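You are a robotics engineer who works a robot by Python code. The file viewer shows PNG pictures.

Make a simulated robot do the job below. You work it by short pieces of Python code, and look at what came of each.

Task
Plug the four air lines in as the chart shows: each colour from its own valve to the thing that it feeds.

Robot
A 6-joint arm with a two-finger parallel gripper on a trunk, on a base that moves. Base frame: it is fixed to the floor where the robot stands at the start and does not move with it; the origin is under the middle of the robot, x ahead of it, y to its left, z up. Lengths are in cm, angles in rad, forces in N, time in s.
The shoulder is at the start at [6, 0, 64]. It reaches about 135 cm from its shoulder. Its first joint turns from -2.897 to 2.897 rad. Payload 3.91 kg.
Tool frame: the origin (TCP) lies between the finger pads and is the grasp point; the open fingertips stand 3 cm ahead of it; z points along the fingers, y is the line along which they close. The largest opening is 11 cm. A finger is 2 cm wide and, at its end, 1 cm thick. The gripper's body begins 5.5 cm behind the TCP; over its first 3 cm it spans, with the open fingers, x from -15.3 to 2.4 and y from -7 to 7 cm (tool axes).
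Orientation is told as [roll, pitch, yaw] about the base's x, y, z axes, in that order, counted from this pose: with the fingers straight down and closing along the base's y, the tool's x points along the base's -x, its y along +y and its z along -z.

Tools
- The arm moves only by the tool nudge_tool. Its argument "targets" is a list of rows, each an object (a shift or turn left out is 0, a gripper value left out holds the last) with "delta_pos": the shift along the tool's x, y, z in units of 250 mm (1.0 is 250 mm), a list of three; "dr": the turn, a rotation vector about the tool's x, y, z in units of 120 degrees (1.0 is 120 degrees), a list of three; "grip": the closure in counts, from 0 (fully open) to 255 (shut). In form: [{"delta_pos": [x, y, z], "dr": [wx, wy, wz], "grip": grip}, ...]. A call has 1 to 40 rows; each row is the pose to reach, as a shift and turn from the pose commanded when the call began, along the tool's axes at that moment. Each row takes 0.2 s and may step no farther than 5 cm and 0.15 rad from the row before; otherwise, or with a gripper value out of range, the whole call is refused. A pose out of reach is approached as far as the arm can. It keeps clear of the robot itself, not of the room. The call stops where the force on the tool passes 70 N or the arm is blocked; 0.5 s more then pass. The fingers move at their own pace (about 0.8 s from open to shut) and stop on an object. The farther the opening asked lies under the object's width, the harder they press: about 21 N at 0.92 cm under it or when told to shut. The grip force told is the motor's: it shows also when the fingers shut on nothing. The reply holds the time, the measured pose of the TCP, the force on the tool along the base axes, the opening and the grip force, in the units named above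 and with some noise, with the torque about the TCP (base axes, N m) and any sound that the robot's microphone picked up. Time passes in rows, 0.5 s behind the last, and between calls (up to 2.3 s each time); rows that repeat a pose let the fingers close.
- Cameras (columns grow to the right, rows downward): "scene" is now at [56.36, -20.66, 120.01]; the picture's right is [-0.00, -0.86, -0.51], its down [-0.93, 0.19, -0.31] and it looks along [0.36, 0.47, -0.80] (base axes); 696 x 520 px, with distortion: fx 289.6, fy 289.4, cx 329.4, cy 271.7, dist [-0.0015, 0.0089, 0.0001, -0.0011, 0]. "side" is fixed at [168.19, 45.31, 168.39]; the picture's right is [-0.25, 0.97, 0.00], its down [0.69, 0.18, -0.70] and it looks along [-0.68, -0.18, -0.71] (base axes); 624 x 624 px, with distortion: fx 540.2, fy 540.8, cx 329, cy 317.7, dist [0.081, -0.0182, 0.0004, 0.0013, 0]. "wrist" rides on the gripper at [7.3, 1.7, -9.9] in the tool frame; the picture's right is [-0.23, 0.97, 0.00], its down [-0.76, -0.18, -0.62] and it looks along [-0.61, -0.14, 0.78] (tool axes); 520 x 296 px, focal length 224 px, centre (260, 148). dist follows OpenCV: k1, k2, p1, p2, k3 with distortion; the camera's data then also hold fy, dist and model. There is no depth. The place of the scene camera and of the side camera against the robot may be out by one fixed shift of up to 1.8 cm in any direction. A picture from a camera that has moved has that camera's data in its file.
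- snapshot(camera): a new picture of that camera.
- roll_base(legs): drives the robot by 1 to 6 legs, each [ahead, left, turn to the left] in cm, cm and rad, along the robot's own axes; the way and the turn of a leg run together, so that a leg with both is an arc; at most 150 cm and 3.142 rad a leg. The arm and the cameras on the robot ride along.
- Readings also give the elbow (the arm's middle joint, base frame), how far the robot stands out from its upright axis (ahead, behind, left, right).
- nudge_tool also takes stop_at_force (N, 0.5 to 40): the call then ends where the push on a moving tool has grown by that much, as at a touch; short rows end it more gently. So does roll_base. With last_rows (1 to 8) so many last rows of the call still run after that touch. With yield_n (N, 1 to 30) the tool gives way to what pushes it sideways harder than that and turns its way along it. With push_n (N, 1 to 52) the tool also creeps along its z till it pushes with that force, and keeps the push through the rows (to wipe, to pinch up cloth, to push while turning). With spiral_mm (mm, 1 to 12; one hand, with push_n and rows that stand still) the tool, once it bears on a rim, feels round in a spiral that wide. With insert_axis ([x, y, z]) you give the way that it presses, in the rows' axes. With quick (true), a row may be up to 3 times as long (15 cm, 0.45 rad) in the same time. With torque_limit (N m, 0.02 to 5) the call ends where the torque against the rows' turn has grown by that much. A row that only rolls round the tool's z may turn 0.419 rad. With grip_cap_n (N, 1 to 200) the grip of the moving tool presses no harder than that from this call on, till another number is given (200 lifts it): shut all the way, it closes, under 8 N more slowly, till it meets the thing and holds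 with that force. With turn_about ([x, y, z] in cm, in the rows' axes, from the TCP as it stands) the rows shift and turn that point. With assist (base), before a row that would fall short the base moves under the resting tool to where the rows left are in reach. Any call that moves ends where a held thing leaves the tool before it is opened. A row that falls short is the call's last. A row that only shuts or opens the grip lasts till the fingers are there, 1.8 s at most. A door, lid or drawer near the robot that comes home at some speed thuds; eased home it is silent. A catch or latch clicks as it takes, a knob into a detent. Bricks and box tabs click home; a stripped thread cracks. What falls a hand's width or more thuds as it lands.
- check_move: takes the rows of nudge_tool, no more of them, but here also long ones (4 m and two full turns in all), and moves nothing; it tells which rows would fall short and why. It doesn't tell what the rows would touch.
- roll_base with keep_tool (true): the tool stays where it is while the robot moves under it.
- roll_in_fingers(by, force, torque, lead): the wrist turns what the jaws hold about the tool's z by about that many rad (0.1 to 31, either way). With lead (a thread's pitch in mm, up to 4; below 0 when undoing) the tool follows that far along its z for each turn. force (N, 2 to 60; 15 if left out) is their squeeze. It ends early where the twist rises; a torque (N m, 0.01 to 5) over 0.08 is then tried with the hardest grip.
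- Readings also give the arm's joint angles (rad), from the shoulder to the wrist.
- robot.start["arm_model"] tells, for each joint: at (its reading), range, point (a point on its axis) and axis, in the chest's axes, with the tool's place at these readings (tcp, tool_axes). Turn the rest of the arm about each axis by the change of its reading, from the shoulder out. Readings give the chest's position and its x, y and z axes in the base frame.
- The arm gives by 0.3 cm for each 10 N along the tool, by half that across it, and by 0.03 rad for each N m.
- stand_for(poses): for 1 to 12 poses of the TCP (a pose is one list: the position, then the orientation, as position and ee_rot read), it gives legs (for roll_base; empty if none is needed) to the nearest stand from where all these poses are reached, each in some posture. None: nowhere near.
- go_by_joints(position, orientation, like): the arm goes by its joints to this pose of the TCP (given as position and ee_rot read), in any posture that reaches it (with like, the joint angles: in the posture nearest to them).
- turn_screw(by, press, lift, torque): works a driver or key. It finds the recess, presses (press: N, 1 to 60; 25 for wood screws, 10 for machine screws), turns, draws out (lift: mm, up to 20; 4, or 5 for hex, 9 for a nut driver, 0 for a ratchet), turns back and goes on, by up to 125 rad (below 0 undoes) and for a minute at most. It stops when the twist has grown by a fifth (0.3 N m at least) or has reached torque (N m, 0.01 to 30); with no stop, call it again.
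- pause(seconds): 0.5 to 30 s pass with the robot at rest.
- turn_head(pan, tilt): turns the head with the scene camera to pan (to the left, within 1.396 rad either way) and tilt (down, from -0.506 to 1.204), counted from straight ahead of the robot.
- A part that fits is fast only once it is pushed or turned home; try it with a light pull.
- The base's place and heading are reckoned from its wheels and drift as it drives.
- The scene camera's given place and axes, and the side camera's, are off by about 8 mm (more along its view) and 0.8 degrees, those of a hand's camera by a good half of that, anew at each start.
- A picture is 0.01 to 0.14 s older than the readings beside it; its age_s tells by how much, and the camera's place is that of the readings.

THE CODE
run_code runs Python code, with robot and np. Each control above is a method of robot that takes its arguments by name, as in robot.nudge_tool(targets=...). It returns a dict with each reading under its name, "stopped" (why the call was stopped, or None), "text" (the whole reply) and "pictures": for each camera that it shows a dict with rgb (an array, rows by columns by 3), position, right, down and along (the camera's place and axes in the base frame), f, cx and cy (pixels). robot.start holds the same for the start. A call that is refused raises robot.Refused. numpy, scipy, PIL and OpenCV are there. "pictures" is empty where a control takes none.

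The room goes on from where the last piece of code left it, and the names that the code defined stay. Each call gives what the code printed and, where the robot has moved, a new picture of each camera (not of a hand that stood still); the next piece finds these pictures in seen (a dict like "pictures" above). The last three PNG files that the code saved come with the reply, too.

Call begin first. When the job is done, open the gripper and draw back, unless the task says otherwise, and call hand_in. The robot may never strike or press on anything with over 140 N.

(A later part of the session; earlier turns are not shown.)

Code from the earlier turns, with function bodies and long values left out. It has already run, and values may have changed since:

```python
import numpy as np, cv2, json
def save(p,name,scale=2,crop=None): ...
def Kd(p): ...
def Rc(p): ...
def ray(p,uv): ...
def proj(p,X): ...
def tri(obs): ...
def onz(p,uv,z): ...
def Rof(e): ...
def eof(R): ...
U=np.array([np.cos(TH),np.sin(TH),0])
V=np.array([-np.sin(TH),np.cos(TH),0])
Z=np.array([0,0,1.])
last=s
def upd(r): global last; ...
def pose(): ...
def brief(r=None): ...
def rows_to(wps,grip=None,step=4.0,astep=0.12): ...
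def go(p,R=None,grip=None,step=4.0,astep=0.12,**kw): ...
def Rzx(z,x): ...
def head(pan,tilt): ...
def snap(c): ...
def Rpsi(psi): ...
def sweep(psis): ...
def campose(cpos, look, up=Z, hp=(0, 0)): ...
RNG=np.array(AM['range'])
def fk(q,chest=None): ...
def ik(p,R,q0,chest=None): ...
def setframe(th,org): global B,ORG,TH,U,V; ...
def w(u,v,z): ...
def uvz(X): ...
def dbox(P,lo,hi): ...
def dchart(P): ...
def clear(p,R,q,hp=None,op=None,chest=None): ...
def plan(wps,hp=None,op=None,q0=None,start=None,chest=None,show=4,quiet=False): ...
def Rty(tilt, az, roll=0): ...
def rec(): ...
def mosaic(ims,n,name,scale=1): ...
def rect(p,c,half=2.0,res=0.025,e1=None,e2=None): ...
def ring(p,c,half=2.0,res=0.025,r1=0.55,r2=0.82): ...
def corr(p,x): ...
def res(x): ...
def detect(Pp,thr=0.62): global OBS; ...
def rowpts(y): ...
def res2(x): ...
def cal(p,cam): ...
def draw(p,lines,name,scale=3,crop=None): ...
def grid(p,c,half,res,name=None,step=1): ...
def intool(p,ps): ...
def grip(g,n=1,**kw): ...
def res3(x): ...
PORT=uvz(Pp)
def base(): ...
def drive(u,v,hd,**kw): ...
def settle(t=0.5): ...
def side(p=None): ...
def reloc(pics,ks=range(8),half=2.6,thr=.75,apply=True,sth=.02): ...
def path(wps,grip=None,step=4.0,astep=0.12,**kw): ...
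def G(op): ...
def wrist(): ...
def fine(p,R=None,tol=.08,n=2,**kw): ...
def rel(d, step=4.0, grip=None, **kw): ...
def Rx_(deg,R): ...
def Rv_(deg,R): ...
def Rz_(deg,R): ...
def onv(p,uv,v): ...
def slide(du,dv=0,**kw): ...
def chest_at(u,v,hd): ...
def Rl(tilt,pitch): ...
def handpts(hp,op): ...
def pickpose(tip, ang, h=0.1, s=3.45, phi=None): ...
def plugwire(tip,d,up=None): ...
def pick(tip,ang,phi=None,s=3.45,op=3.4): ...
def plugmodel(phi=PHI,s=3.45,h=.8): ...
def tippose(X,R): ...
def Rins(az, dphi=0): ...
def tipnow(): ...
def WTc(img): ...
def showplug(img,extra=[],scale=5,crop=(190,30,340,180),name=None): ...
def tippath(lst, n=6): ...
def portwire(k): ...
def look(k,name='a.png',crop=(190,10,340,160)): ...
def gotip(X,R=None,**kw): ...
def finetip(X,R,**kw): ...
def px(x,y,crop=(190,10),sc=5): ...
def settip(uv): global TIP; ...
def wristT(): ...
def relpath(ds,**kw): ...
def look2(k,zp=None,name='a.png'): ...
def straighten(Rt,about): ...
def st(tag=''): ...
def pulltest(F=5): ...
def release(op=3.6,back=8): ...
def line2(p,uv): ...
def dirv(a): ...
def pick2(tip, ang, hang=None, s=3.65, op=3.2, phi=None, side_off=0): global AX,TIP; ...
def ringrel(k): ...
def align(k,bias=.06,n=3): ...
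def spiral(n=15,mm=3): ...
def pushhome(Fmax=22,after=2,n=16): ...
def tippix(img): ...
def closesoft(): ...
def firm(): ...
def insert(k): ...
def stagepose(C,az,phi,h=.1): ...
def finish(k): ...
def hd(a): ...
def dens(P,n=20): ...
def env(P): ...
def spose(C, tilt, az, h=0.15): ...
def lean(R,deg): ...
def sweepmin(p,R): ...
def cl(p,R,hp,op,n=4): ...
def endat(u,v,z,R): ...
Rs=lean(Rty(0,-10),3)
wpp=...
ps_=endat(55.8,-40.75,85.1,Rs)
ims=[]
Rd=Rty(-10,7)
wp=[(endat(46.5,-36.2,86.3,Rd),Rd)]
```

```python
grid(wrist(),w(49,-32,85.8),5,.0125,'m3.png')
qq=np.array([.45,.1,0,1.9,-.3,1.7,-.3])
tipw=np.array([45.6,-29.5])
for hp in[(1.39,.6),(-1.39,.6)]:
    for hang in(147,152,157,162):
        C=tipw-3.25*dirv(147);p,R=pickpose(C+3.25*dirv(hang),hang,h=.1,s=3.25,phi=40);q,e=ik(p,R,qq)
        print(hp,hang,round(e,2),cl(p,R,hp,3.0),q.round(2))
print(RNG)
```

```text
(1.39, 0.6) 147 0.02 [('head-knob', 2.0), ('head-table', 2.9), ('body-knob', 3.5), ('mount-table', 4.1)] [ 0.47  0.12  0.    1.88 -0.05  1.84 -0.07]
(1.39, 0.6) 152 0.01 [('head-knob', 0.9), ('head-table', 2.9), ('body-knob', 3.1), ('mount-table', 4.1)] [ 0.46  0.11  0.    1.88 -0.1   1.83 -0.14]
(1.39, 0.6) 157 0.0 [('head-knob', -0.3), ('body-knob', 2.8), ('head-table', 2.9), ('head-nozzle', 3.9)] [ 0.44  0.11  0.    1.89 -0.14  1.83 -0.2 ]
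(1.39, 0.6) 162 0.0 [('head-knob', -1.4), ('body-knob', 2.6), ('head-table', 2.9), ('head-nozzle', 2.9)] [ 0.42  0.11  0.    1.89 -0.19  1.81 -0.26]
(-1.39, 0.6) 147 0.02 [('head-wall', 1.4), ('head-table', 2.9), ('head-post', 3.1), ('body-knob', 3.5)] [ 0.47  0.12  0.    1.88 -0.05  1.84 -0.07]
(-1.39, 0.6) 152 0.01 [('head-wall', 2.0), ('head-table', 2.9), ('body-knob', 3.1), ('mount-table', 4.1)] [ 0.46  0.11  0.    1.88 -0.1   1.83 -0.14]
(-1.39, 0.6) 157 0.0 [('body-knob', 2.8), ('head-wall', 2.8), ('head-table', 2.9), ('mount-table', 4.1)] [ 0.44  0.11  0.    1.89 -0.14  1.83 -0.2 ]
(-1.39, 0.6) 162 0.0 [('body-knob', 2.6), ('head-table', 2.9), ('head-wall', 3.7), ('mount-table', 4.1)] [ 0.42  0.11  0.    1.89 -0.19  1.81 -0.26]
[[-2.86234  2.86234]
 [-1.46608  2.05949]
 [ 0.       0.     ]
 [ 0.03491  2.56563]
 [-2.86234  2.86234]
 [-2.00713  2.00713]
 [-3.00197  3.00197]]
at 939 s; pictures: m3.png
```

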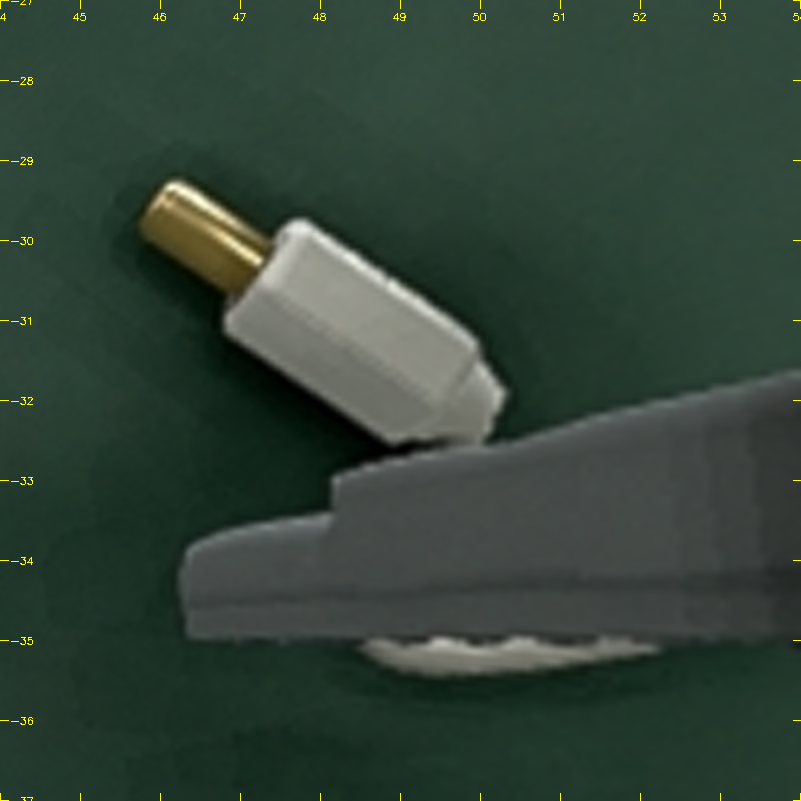

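```python
Pm,Rm=w(50,-31,100),Rty(-10,-10)
r=plan([(Pm,Rm)],op=3);s_=sweepmin(Pm,Rm);print(s_)
tipw=np.array([45.95,-29.5]);HANG=153;C=tipw-3.25*dirv(147.5)
p,R=pickpose(C+3.25*dirv(HANG),HANG,h=4,s=3.25,phi=40)
r2=plan([(p,R)],op=3,hp=(-1.39,.6),start=(Pm,Rm),q0=r['q'],show=6)
if min(r['min'],r2['min'],s_[0][1])>1.8:
    path([(Pm,Rm)],step=2,astep=.08,grip=G(3.0));head(-1.39,.6)
    path([(p,R)],step=1.5,astep=.08);settle();fine(p,R,n=1);brief()
    grid(wrist(),w(49,-32,85.8),5,.0125,'m3.png')
```

```text
plan: lim 0.42 err 0.00 jump 0.09 [('body-post', 4.5), ('fing-table', 5.4), ('fore-post', 6.4), ('body-wall', 8.4)] q [ 0.44 -0.1   0.    1.82 -0.08  1.59 -0.44]
[('head-post', 6.6), ('head-wall', 6.7), ('body-post', 8.1), ('fore-sign', 9.1), ('head-sign', 9.3)]
 plan: lim 0.10 err 0.00 jump 0.05 [('head-wall', 2.2), ('fing-table', 4.1), ('head-post', 4.9), ('body-knob', 5.4), ('body-post', 6.4), ('fore-wall', 6.7)] q [ 0.45  0.1   0.    1.83 -0.11  1.9  -0.16]
t 948.6 uvz [ 49.78 -31.77  91.81] rot [0.007, 0.698, -0.047] F [-0.2, -0.2, 0.1] T [0.0, -0.01, 0.02] open 3.03 gf 0.0 stop None
at 949 s; pictures: scene, wrist, side, m3.png
```

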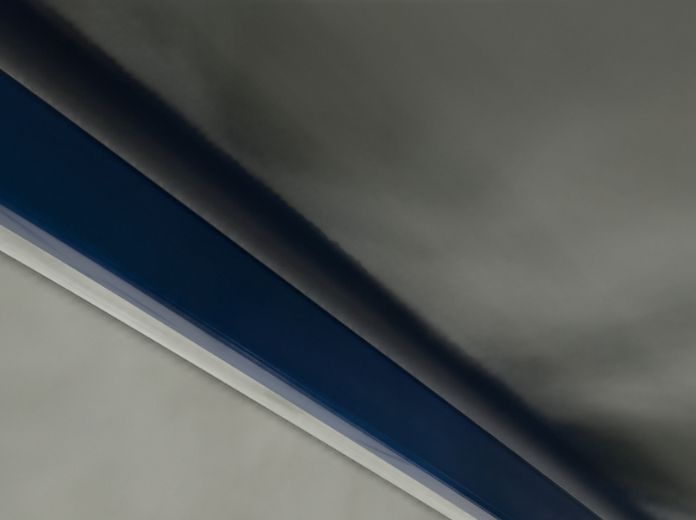

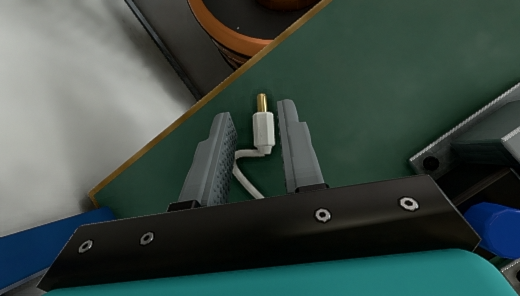

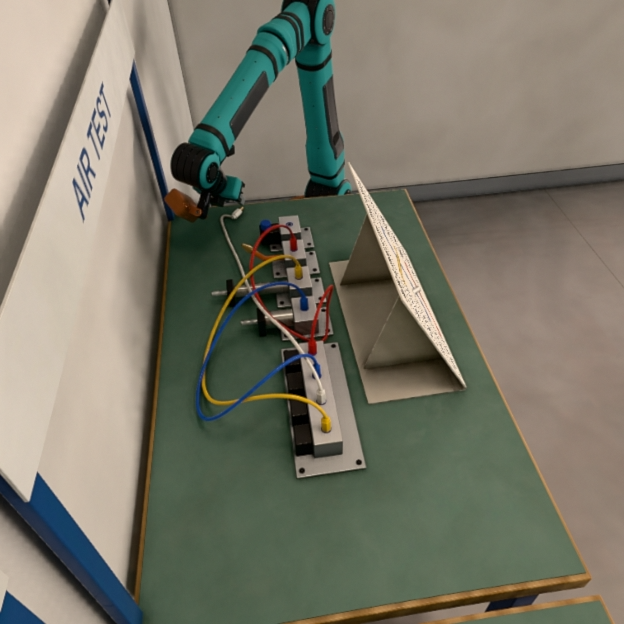

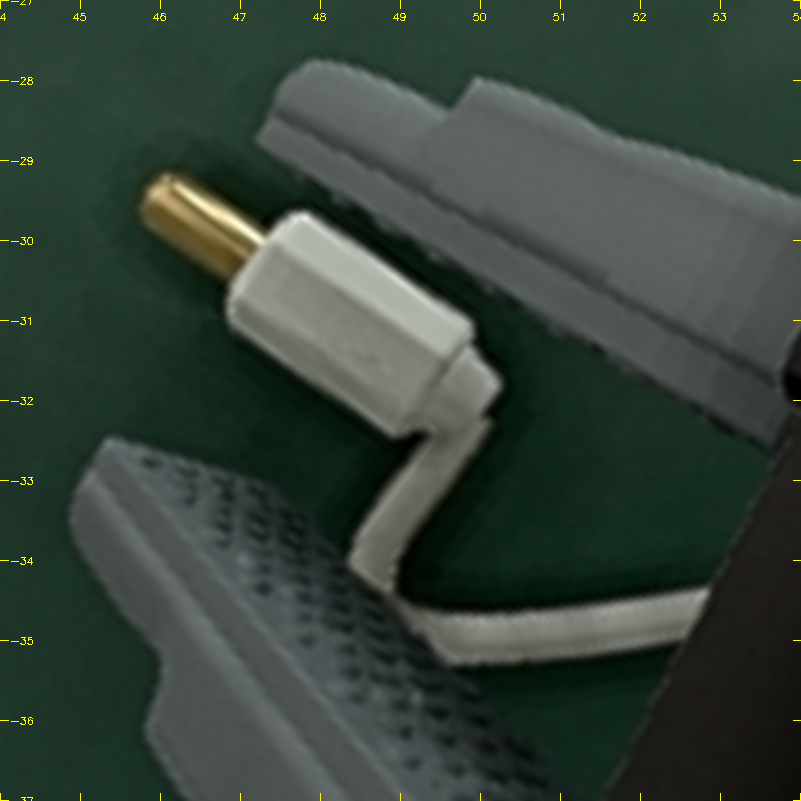

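```python
r_=pick2((45.9,-29.38),146.5,hang=HANG,op=3.0,s=3.25,phi=40)
ims=[showplug(snap('wrist'))]
if r_ is not None:
    ims+=closesoft()
mosaic(ims,2,'m3.png',.9)
```

```text
t 954.5 uvz [ 49.74 -31.62  87.97] rot [0.005, 0.693, -0.049] F [-0.8, 0.8, 1.6] T [0.01, 0.02, -0.03] open 2.94 gf 0.0 stop stopped in row 10: the force on the tool changed by as much as was asked; the commanded pose now lies on the row's line, as far along as the tool got
corner over bench -0.01
t 957.0 uvz [ 49.64 -31.7   88.02] rot [0.004, 0.695, -0.05] F [0.7, -0.9, 0.4] T [0.0, 0.0, -0.02] open 1.66 gf 8.2 stop None
tip px [249.29309371  82.43070748]
at 957 s; pictures: scene, wrist, side, m3.png
```

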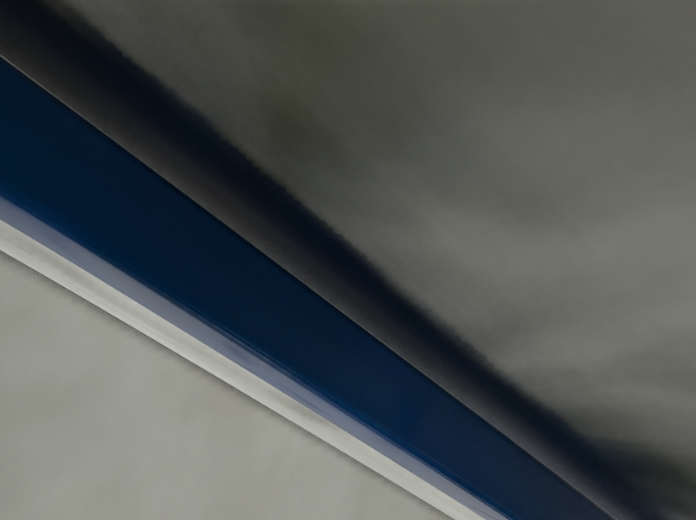

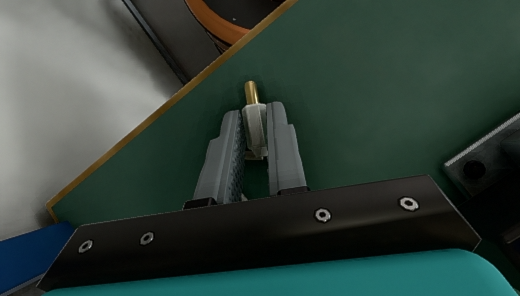

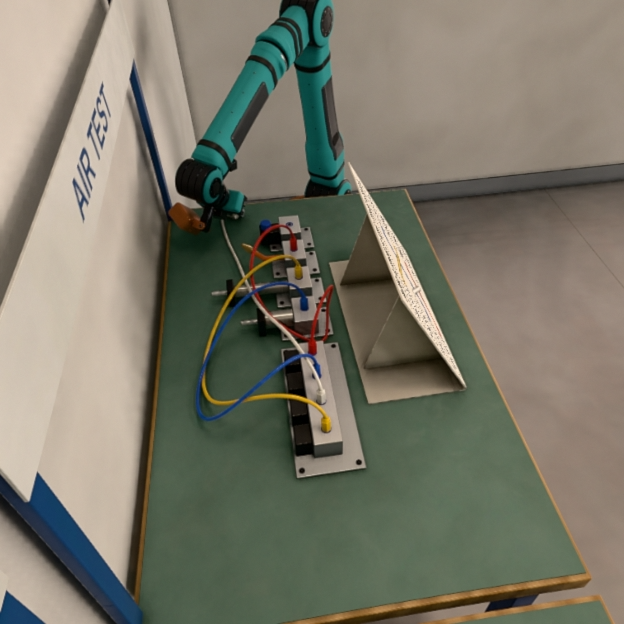

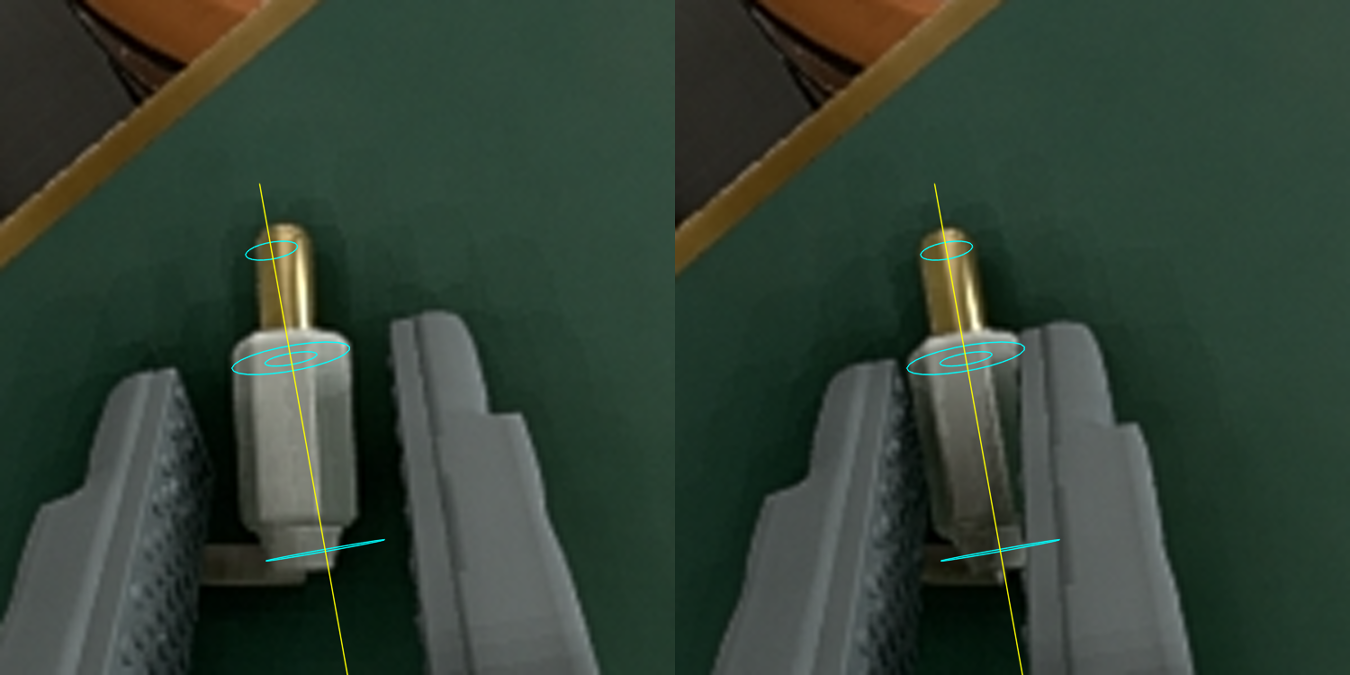

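```python
ims=firm();mosaic(ims,2,'m3.png',.7)
a=snap('wrist');tp=tippix(a)
if abs(tp[1]-82.4)<2: settip(tp)
L=[(w(43,-30.5,87.2),Rty(-40,-24)),(w(41,-34,87.5),Rty(-40,-6)),(w(41.5,-37.5,87.5),Rty(-40,12)),(w(36.5,-38.6,87.3),Rty(-40,13))]
for i in range(1,len(L)+1): r=plan(tippath(L[:i]),show=5)
```

```text
t 958.1 uvz [ 49.58 -31.73  88.78] rot [0.005, 0.691, -0.048] F [0.3, -0.8, 0.0] T [0.03, 0.01, -0.01] open 1.66 gf 7.9 stop None
t 960.3 uvz [ 49.59 -31.77  88.89] rot [0.005, 0.693, -0.048] F [0.7, -0.4, -0.7] T [-0.02, 0.03, 0.02] open 1.61 gf 21.0 stop None
tip px [249.34404576  82.47991961]
tip shift [0.19 0.  ] [1.96 0.05 4.44]
 plan: lim 0.17 err 0.00 jump 0.07 [('fing-table', 1.5), ('head-wall', 2.1), ('head-post', 2.9), ('head-table', 4.1), ('body-post', 5.0)] q [ 0.47  0.08  0.    1.91 -0.15  1.84 -0.22]
 plan: lim 0.17 err 0.00 jump 0.07 [('fing-table', 1.5), ('head-wall', 2.1), ('head-post', 2.9), ('head-table', 4.1), ('body-post', 4.2)] q [ 0.45  0.05  0.    1.93 -0.34  1.77 -0.49]
 plan: lim 0.17 err 0.00 jump 0.07 [('fing-table', 1.5), ('head-wall', 2.1), ('head-post', 2.9), ('head-table', 4.1), ('body-post', 4.2)] q [ 0.42  0.03  0.    1.95 -0.49  1.67 -0.73]
 plan: lim 0.17 err 0.00 jump 0.07 [('fing-table', 1.5), ('head-wall', 2.1), ('body-post', 2.5), ('head-post', 2.5), ('head-table', 4.1)] q [ 0.49 -0.02  0.    2.02 -0.53  1.62 -0.79]
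at 960 s; pictures: scene, wrist, side, m3.png
```

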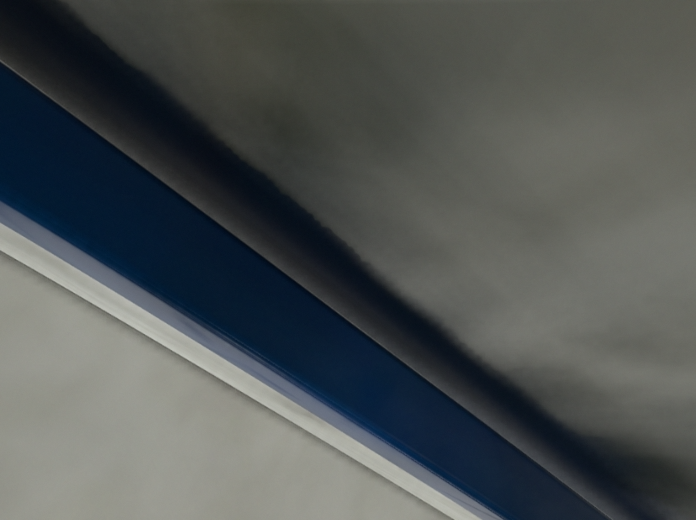

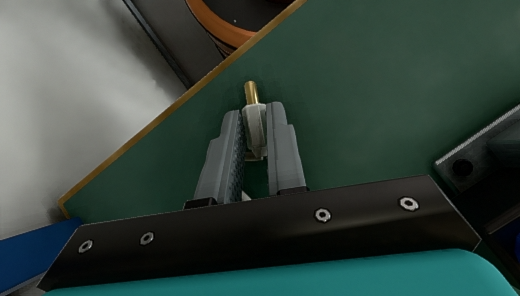

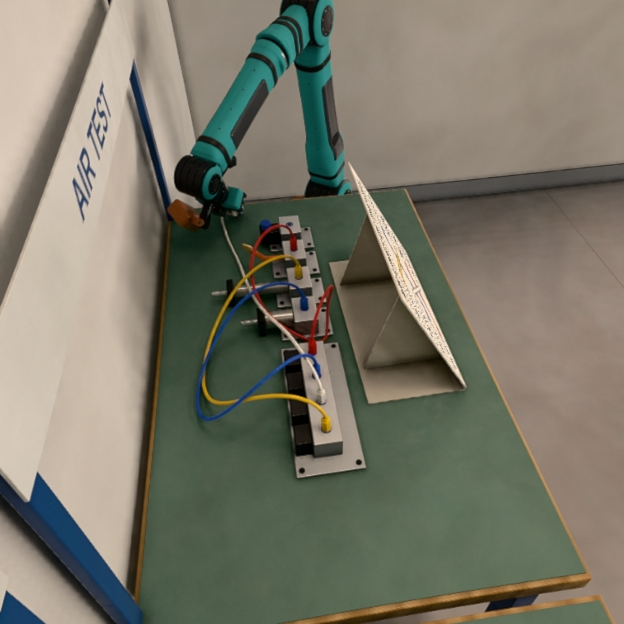

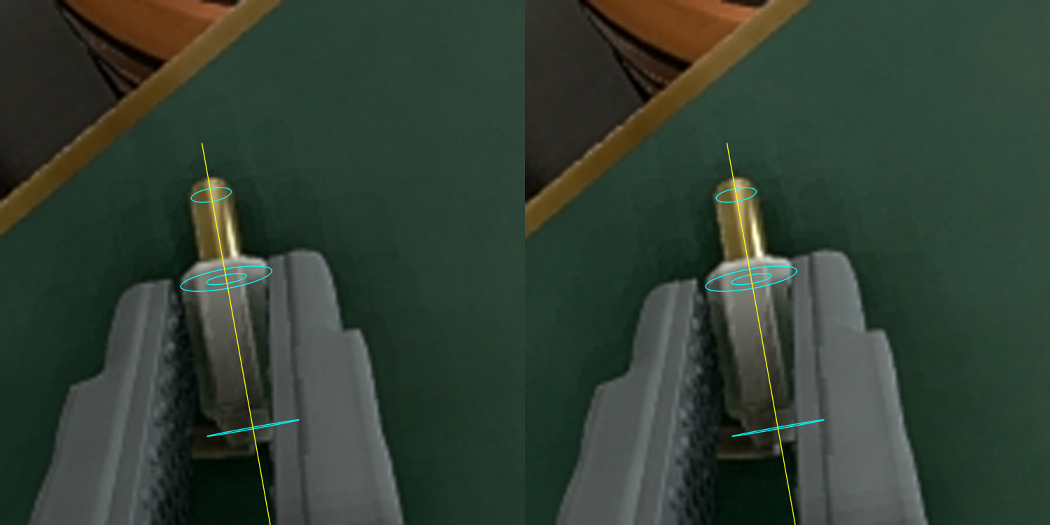

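```python
ims=[]
for x in L[:3]:
    path(tippath([x]),step=.4,astep=.04,stop_at_force=3);brief();ims.append(snap('wrist')['rgb'][60:220,170:350])
    if last['stopped'] or last['opening']<1.3:break
if not last['stopped']:
    for i in range(14):
        rel(-.35*hd(12));settle();f=np.array(last['mean force'])@hd(12);print(uvz(tipnow()[0]).round(1),round(f,2),last['opening'])
        if f>2.6 or last['opening']<1.3:break
ims.append(snap('wrist')['rgb'][60:220,170:350]);print(tippix(snap('wrist')))
mosaic(ims,2,'m3.png',3.5);save(snap('side'),'m4.png',4,(150,160,380,440))
```

```text
t 962.2 uvz [ 47.06 -32.15  89.41] rot [0.005, 0.7, -0.007] F [-0.2, 0.0, 0.3] T [0.03, 0.0, 0.0] open 1.61 gf 21.3 stop None
t 964.7 uvz [ 45.3  -34.37  89.65] rot [-0.011, 0.701, 0.313] F [1.1, 0.3, -0.2] T [0.04, -0.04, 0.01] open 1.61 gf 21.0 stop None
t 966.7 uvz [ 45.7  -36.71  89.54] rot [0.009, 0.7, 0.627] F [1.0, 0.7, 0.0] T [-0.02, -0.04, 0.0] open 1.61 gf 21.0 stop None
[ 41.  -37.7  87.5] 0.95 1.61
[ 40.6 -37.8  87.4] 1.26 1.61
[ 40.4 -37.6  87.5] 1.17 1.61
[ 39.9 -37.9  87.5] 1.79 1.61
[ 39.7 -37.9  87.5] 1.65 1.61
[ 39.3 -38.   87.5] 1.58 1.61
[ 39.1 -38.1  87.5] 1.58 1.61
[ 38.8 -38.   87.5] 2.47 1.61
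[ 38.5 -38.2  87.5] 3.01 1.61
[249.66658626  83.04945392]
at 977 s; pictures: scene, wrist, side, m3.png, m4.png
```

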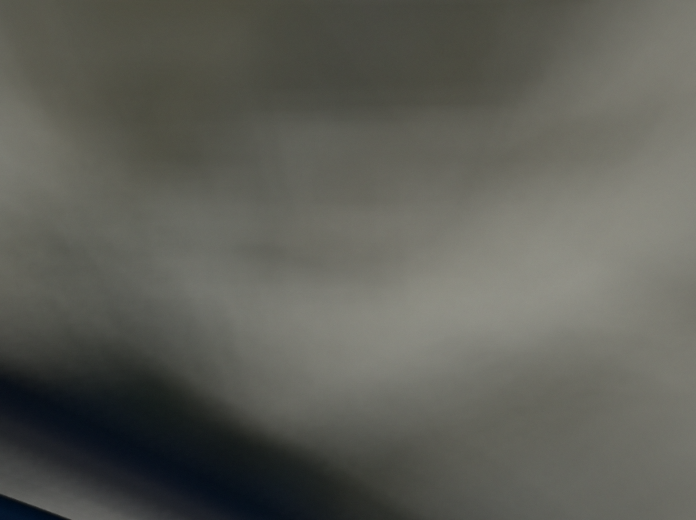

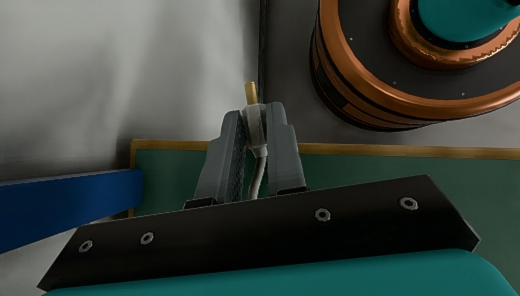

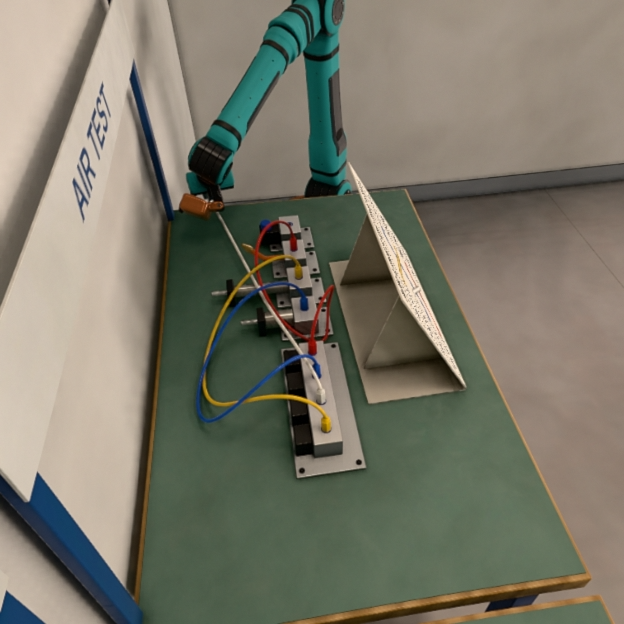

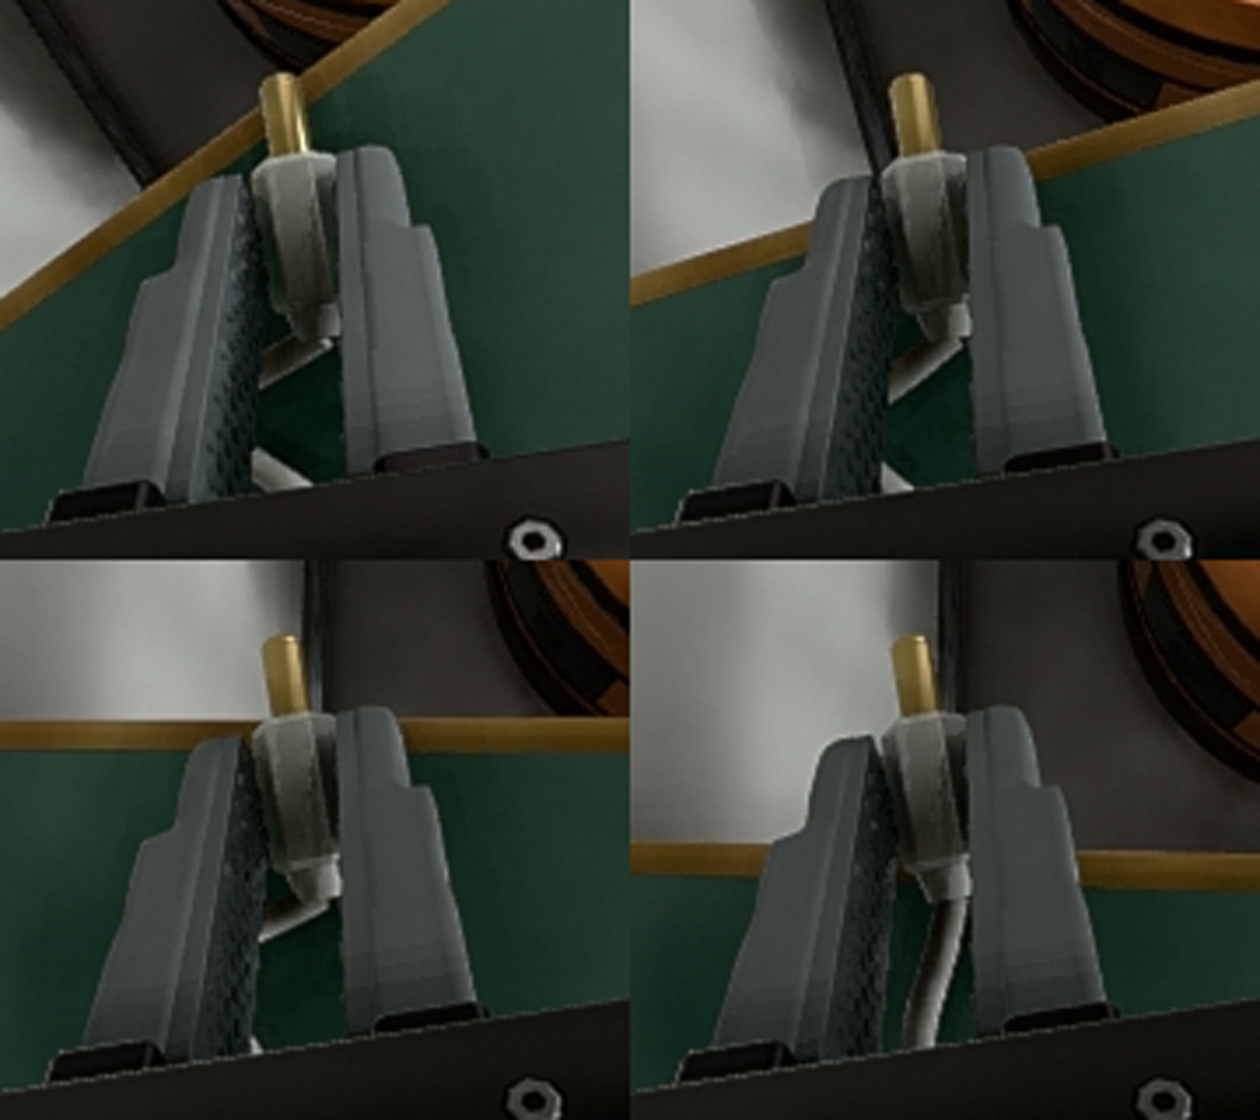

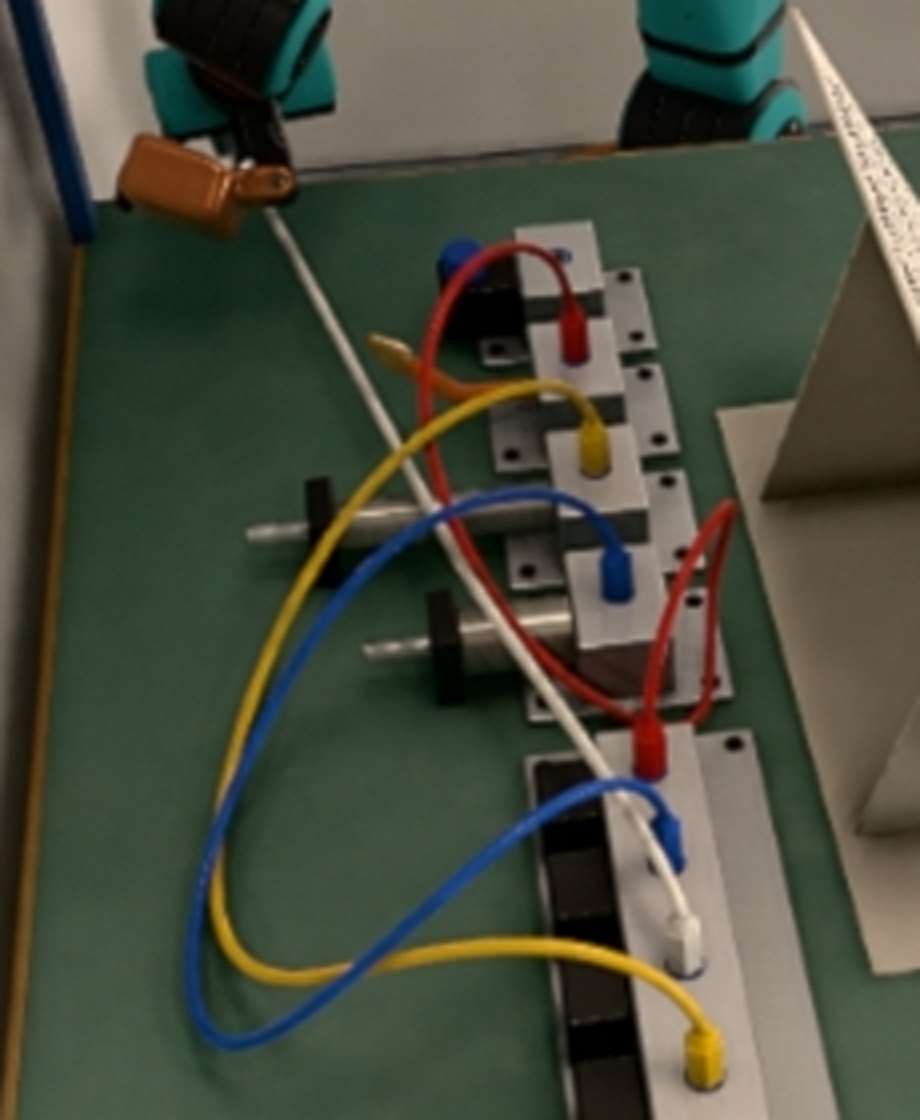

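```python
L=[(w(40.3,-39,92),Rty(-38,17)),(w(42.5,-37,101),Rty(-26,17)),(w(45,-30.5,108),Rty(-2,8)),(w(50,-23.5,109),Rty(26,-2))]
for i in range(1,len(L)+1): r=plan(tippath(L[:i]),show=5)
ims=[]
if r['min']>1.4:
    for seg in(L[:2],L[2:3],L[3:]):
        path(tippath(seg),step=.8,astep=.06,stop_at_force=4);brief();ims.append(snap('side')['rgb'][110:440,150:380])
        if last['stopped'] or last['opening']<1.3:break
    mosaic(ims,3,'m4.png',3)
```

```text
plan: lim 0.34 err 0.00 jump 0.05 [('body-post', 2.9), ('fing-table', 4.1), ('head-post', 4.7), ('head-wall', 4.8), ('fing-post', 6.4)] q [ 0.45 -0.02  0.    1.91 -0.52  1.67 -0.87]
 plan: lim 0.27 err 0.00 jump 0.05 [('body-post', 2.9), ('fing-table', 4.1), ('head-post', 4.7), ('head-wall', 4.8), ('fing-post', 6.4)] q [ 0.46 -0.08  0.    1.75 -0.37  1.74 -0.95]
 plan: lim 0.27 err 0.00 jump 0.06 [('body-post', 2.9), ('fing-table', 4.1), ('head-sign', 4.4), ('head-post', 4.7), ('head-wall', 4.8)] q [ 0.49 -0.19  0.    1.66 -0.03  1.69 -0.81]
 plan: lim 0.27 err 0.00 jump 0.07 [('body-post', 2.9), ('fing-table', 4.1), ('head-sign', 4.4), ('head-post', 4.7), ('head-wall', 4.8)] q [ 0.46 -0.35  0.    1.8   0.26  1.31 -0.62]
t 983.4 uvz [ 45.93 -35.79 104.24] rot [-0.007, 0.454, 0.722] F [0.0, 0.0, -0.4] T [0.0, 0.0, 0.02] open 1.61 gf 20.8 stop None
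t 988.0 uvz [ 47.24 -30.43 112.47] rot [0.002, 0.031, 0.555] F [0.0, -0.2, -0.9] T [0.01, 0.0, -0.02] open 1.61 gf 20.7 stop None
t 991.7 uvz [ 49.59 -23.61 113.62] rot [0.0, -0.455, 0.38] F [0.2, -0.8, -1.1] T [-0.01, -0.01, -0.04] open 1.61 gf 21.6 stop None
at 992 s; pictures: scene, wrist, side
```

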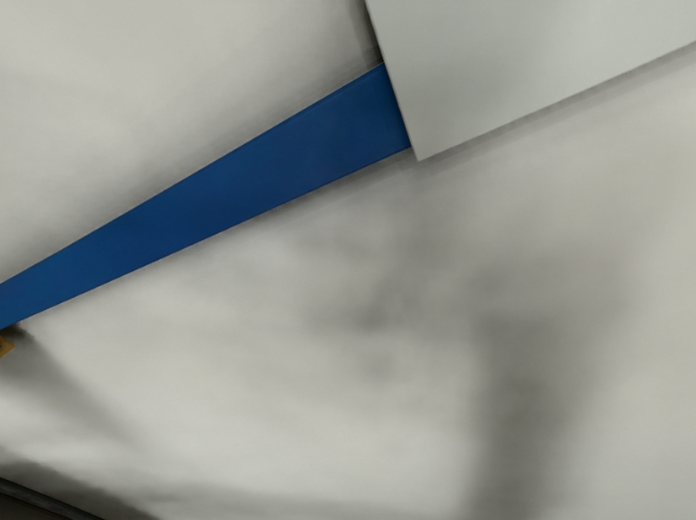

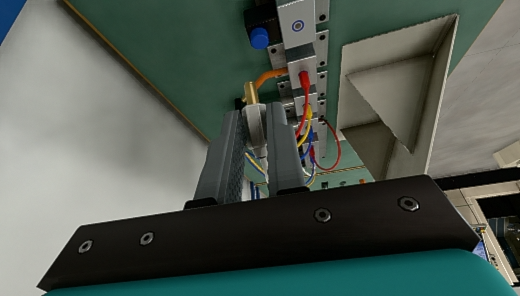

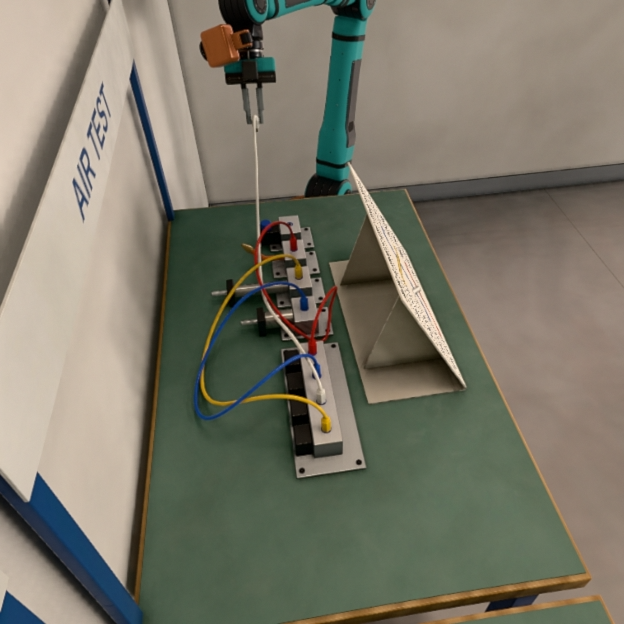

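```python
RI=Rins(-8)
L=[(w(55,-20,105),Rins(-8)),(w(59.5,-18.5,98),RI),(w(*PORT[0])+3*Z-.25*U+.15*V,RI)]
r=plan(tippath(L),show=5)
ims=[];ws=[]
if r['min']>1.4:
    for x in L:
        path(tippath([x]),step=.8,astep=.06,stop_at_force=4);brief();ims.append(snap('side')['rgb'][130:440,170:380])
        if last['stopped'] or last['opening']<1.3:break
    mosaic(ims,3,'m5.png',3)
save(showplug(snap('wrist')),'m3.png',1)
```

```text
plan: lim 0.35 err 0.00 jump 0.09 [('fing-knob', 4.2), ('fing-cons', 4.8), ('fing-red', 9.1), ('fing-nozzle', 9.6), ('fing-table', 9.8)] q [ 0.25 -0.37  0.    2.22  0.48  0.5  -0.62]
t 995.4 uvz [ 52.86 -19.41 109.65] rot [-0.005, -0.869, 0.283] F [0.2, 0.0, -0.5] T [0.02, -0.01, 0.0] open 1.61 gf 20.8 stop None
t 999.4 uvz [ 57.29 -18.54 102.04] rot [-0.001, -0.876, 0.278] F [-0.1, 0.2, -0.4] T [-0.04, 0.01, -0.02] open 1.61 gf 20.8 stop None
t 1002.0 uvz [ 59.24 -17.83  97.6 ] rot [-0.003, -0.876, 0.278] F [0.0, 0.4, 0.3] T [-0.01, 0.02, -0.01] open 1.61 gf 20.9 stop None
at 1002 s; pictures: scene, wrist, side, m5.png, m3.png
```

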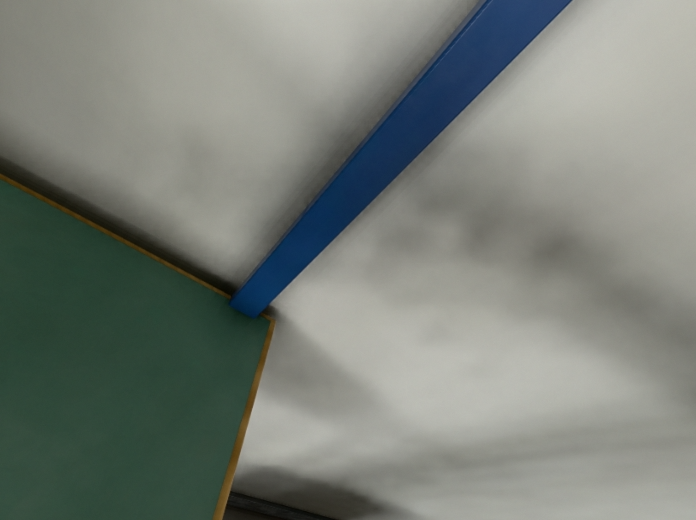

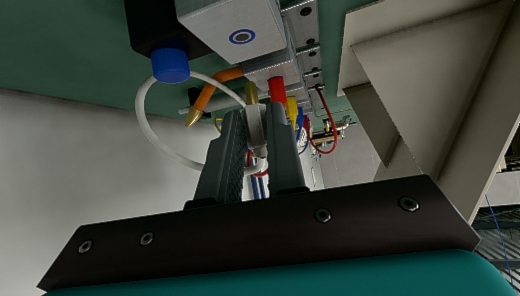

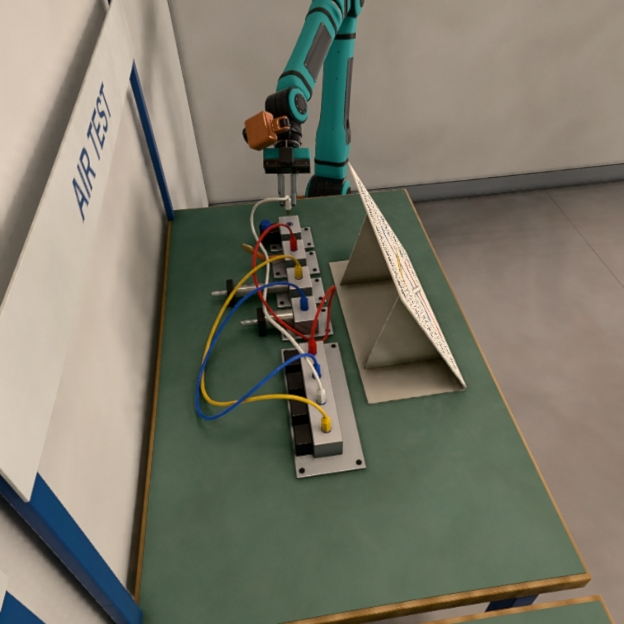

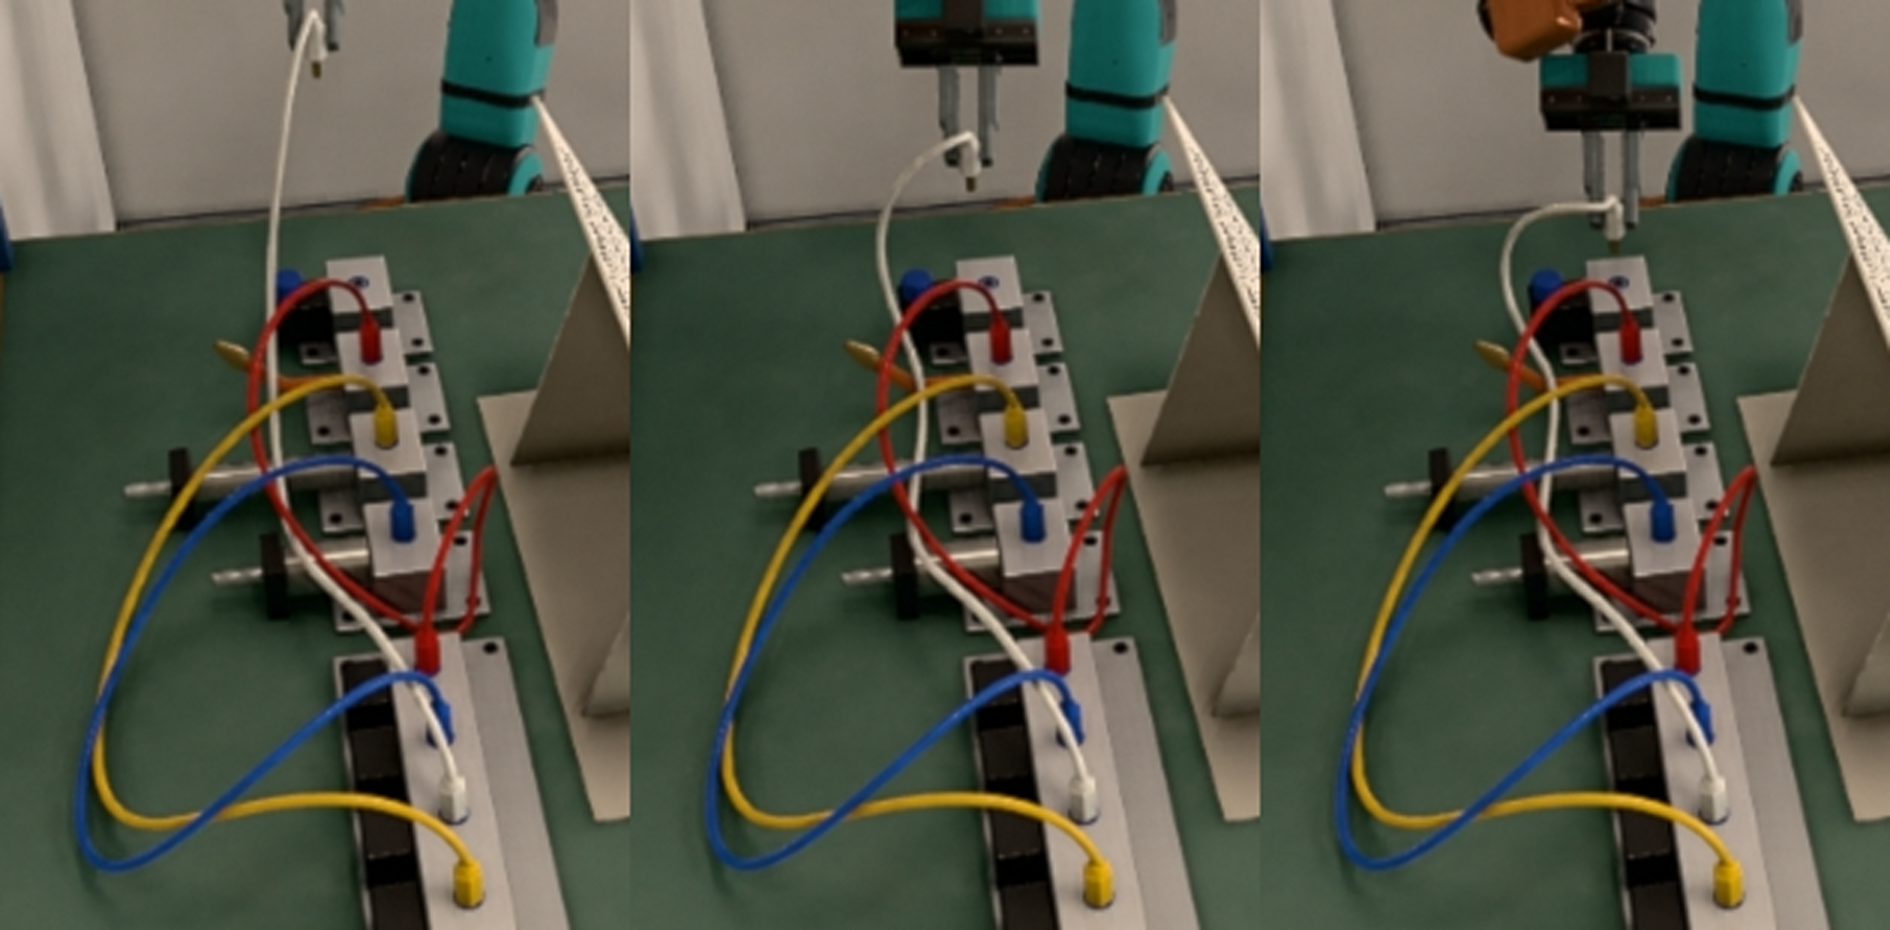

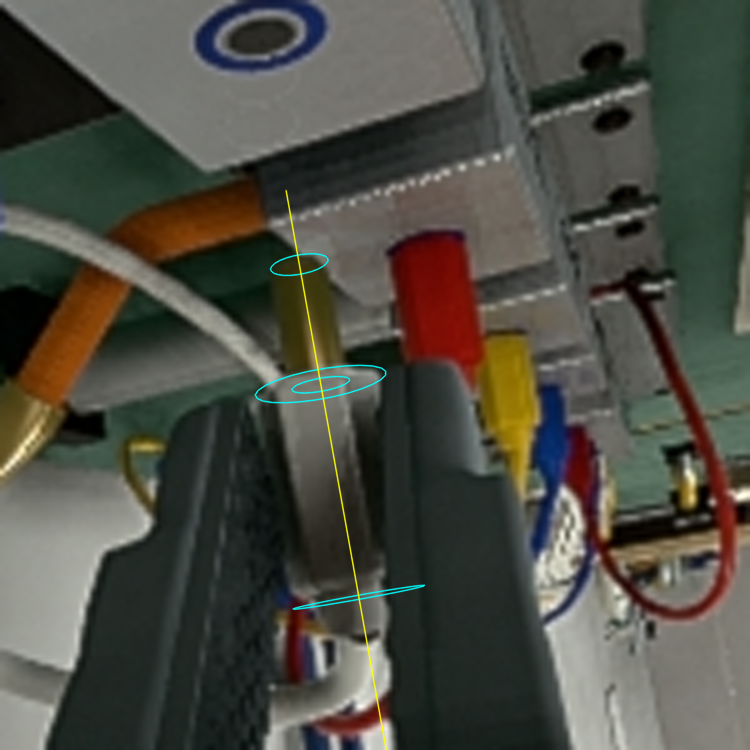

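```python
finetip(w(*PORT[0])+1.0*Z-.25*U+.15*V,RI,n=1,step=1);brief()
a=snap('wrist');tp=tippix(a);print(tp)
if tp is not None and abs(tp[1]-83)<1.6 and abs(tp[0]-249.5)<1.5: settip(tp)
print(ringrel(0));look2(0,name='m4.png')
```

```text
t 1004.6 uvz [ 59.12 -17.71  95.29] rot [0.005, -0.868, 0.277] F [0.1, -0.4, -0.2] T [0.03, -0.02, -0.02] open 1.61 gf 21.1 stop None
[243.26246303  84.2673926 ]
ring [ 61.12 -17.95  90.05] score 0.92 ring-tip [-0.1  -0.02 -0.87]
(array([-0.08667875, -0.05943663, -0.87196983]), 0.9192172288894653)
tip [ 61.23 -17.93  90.92] axis [-0.004  0.004 -1.   ]
at 1005 s; pictures: scene, wrist, side, m4.png
```

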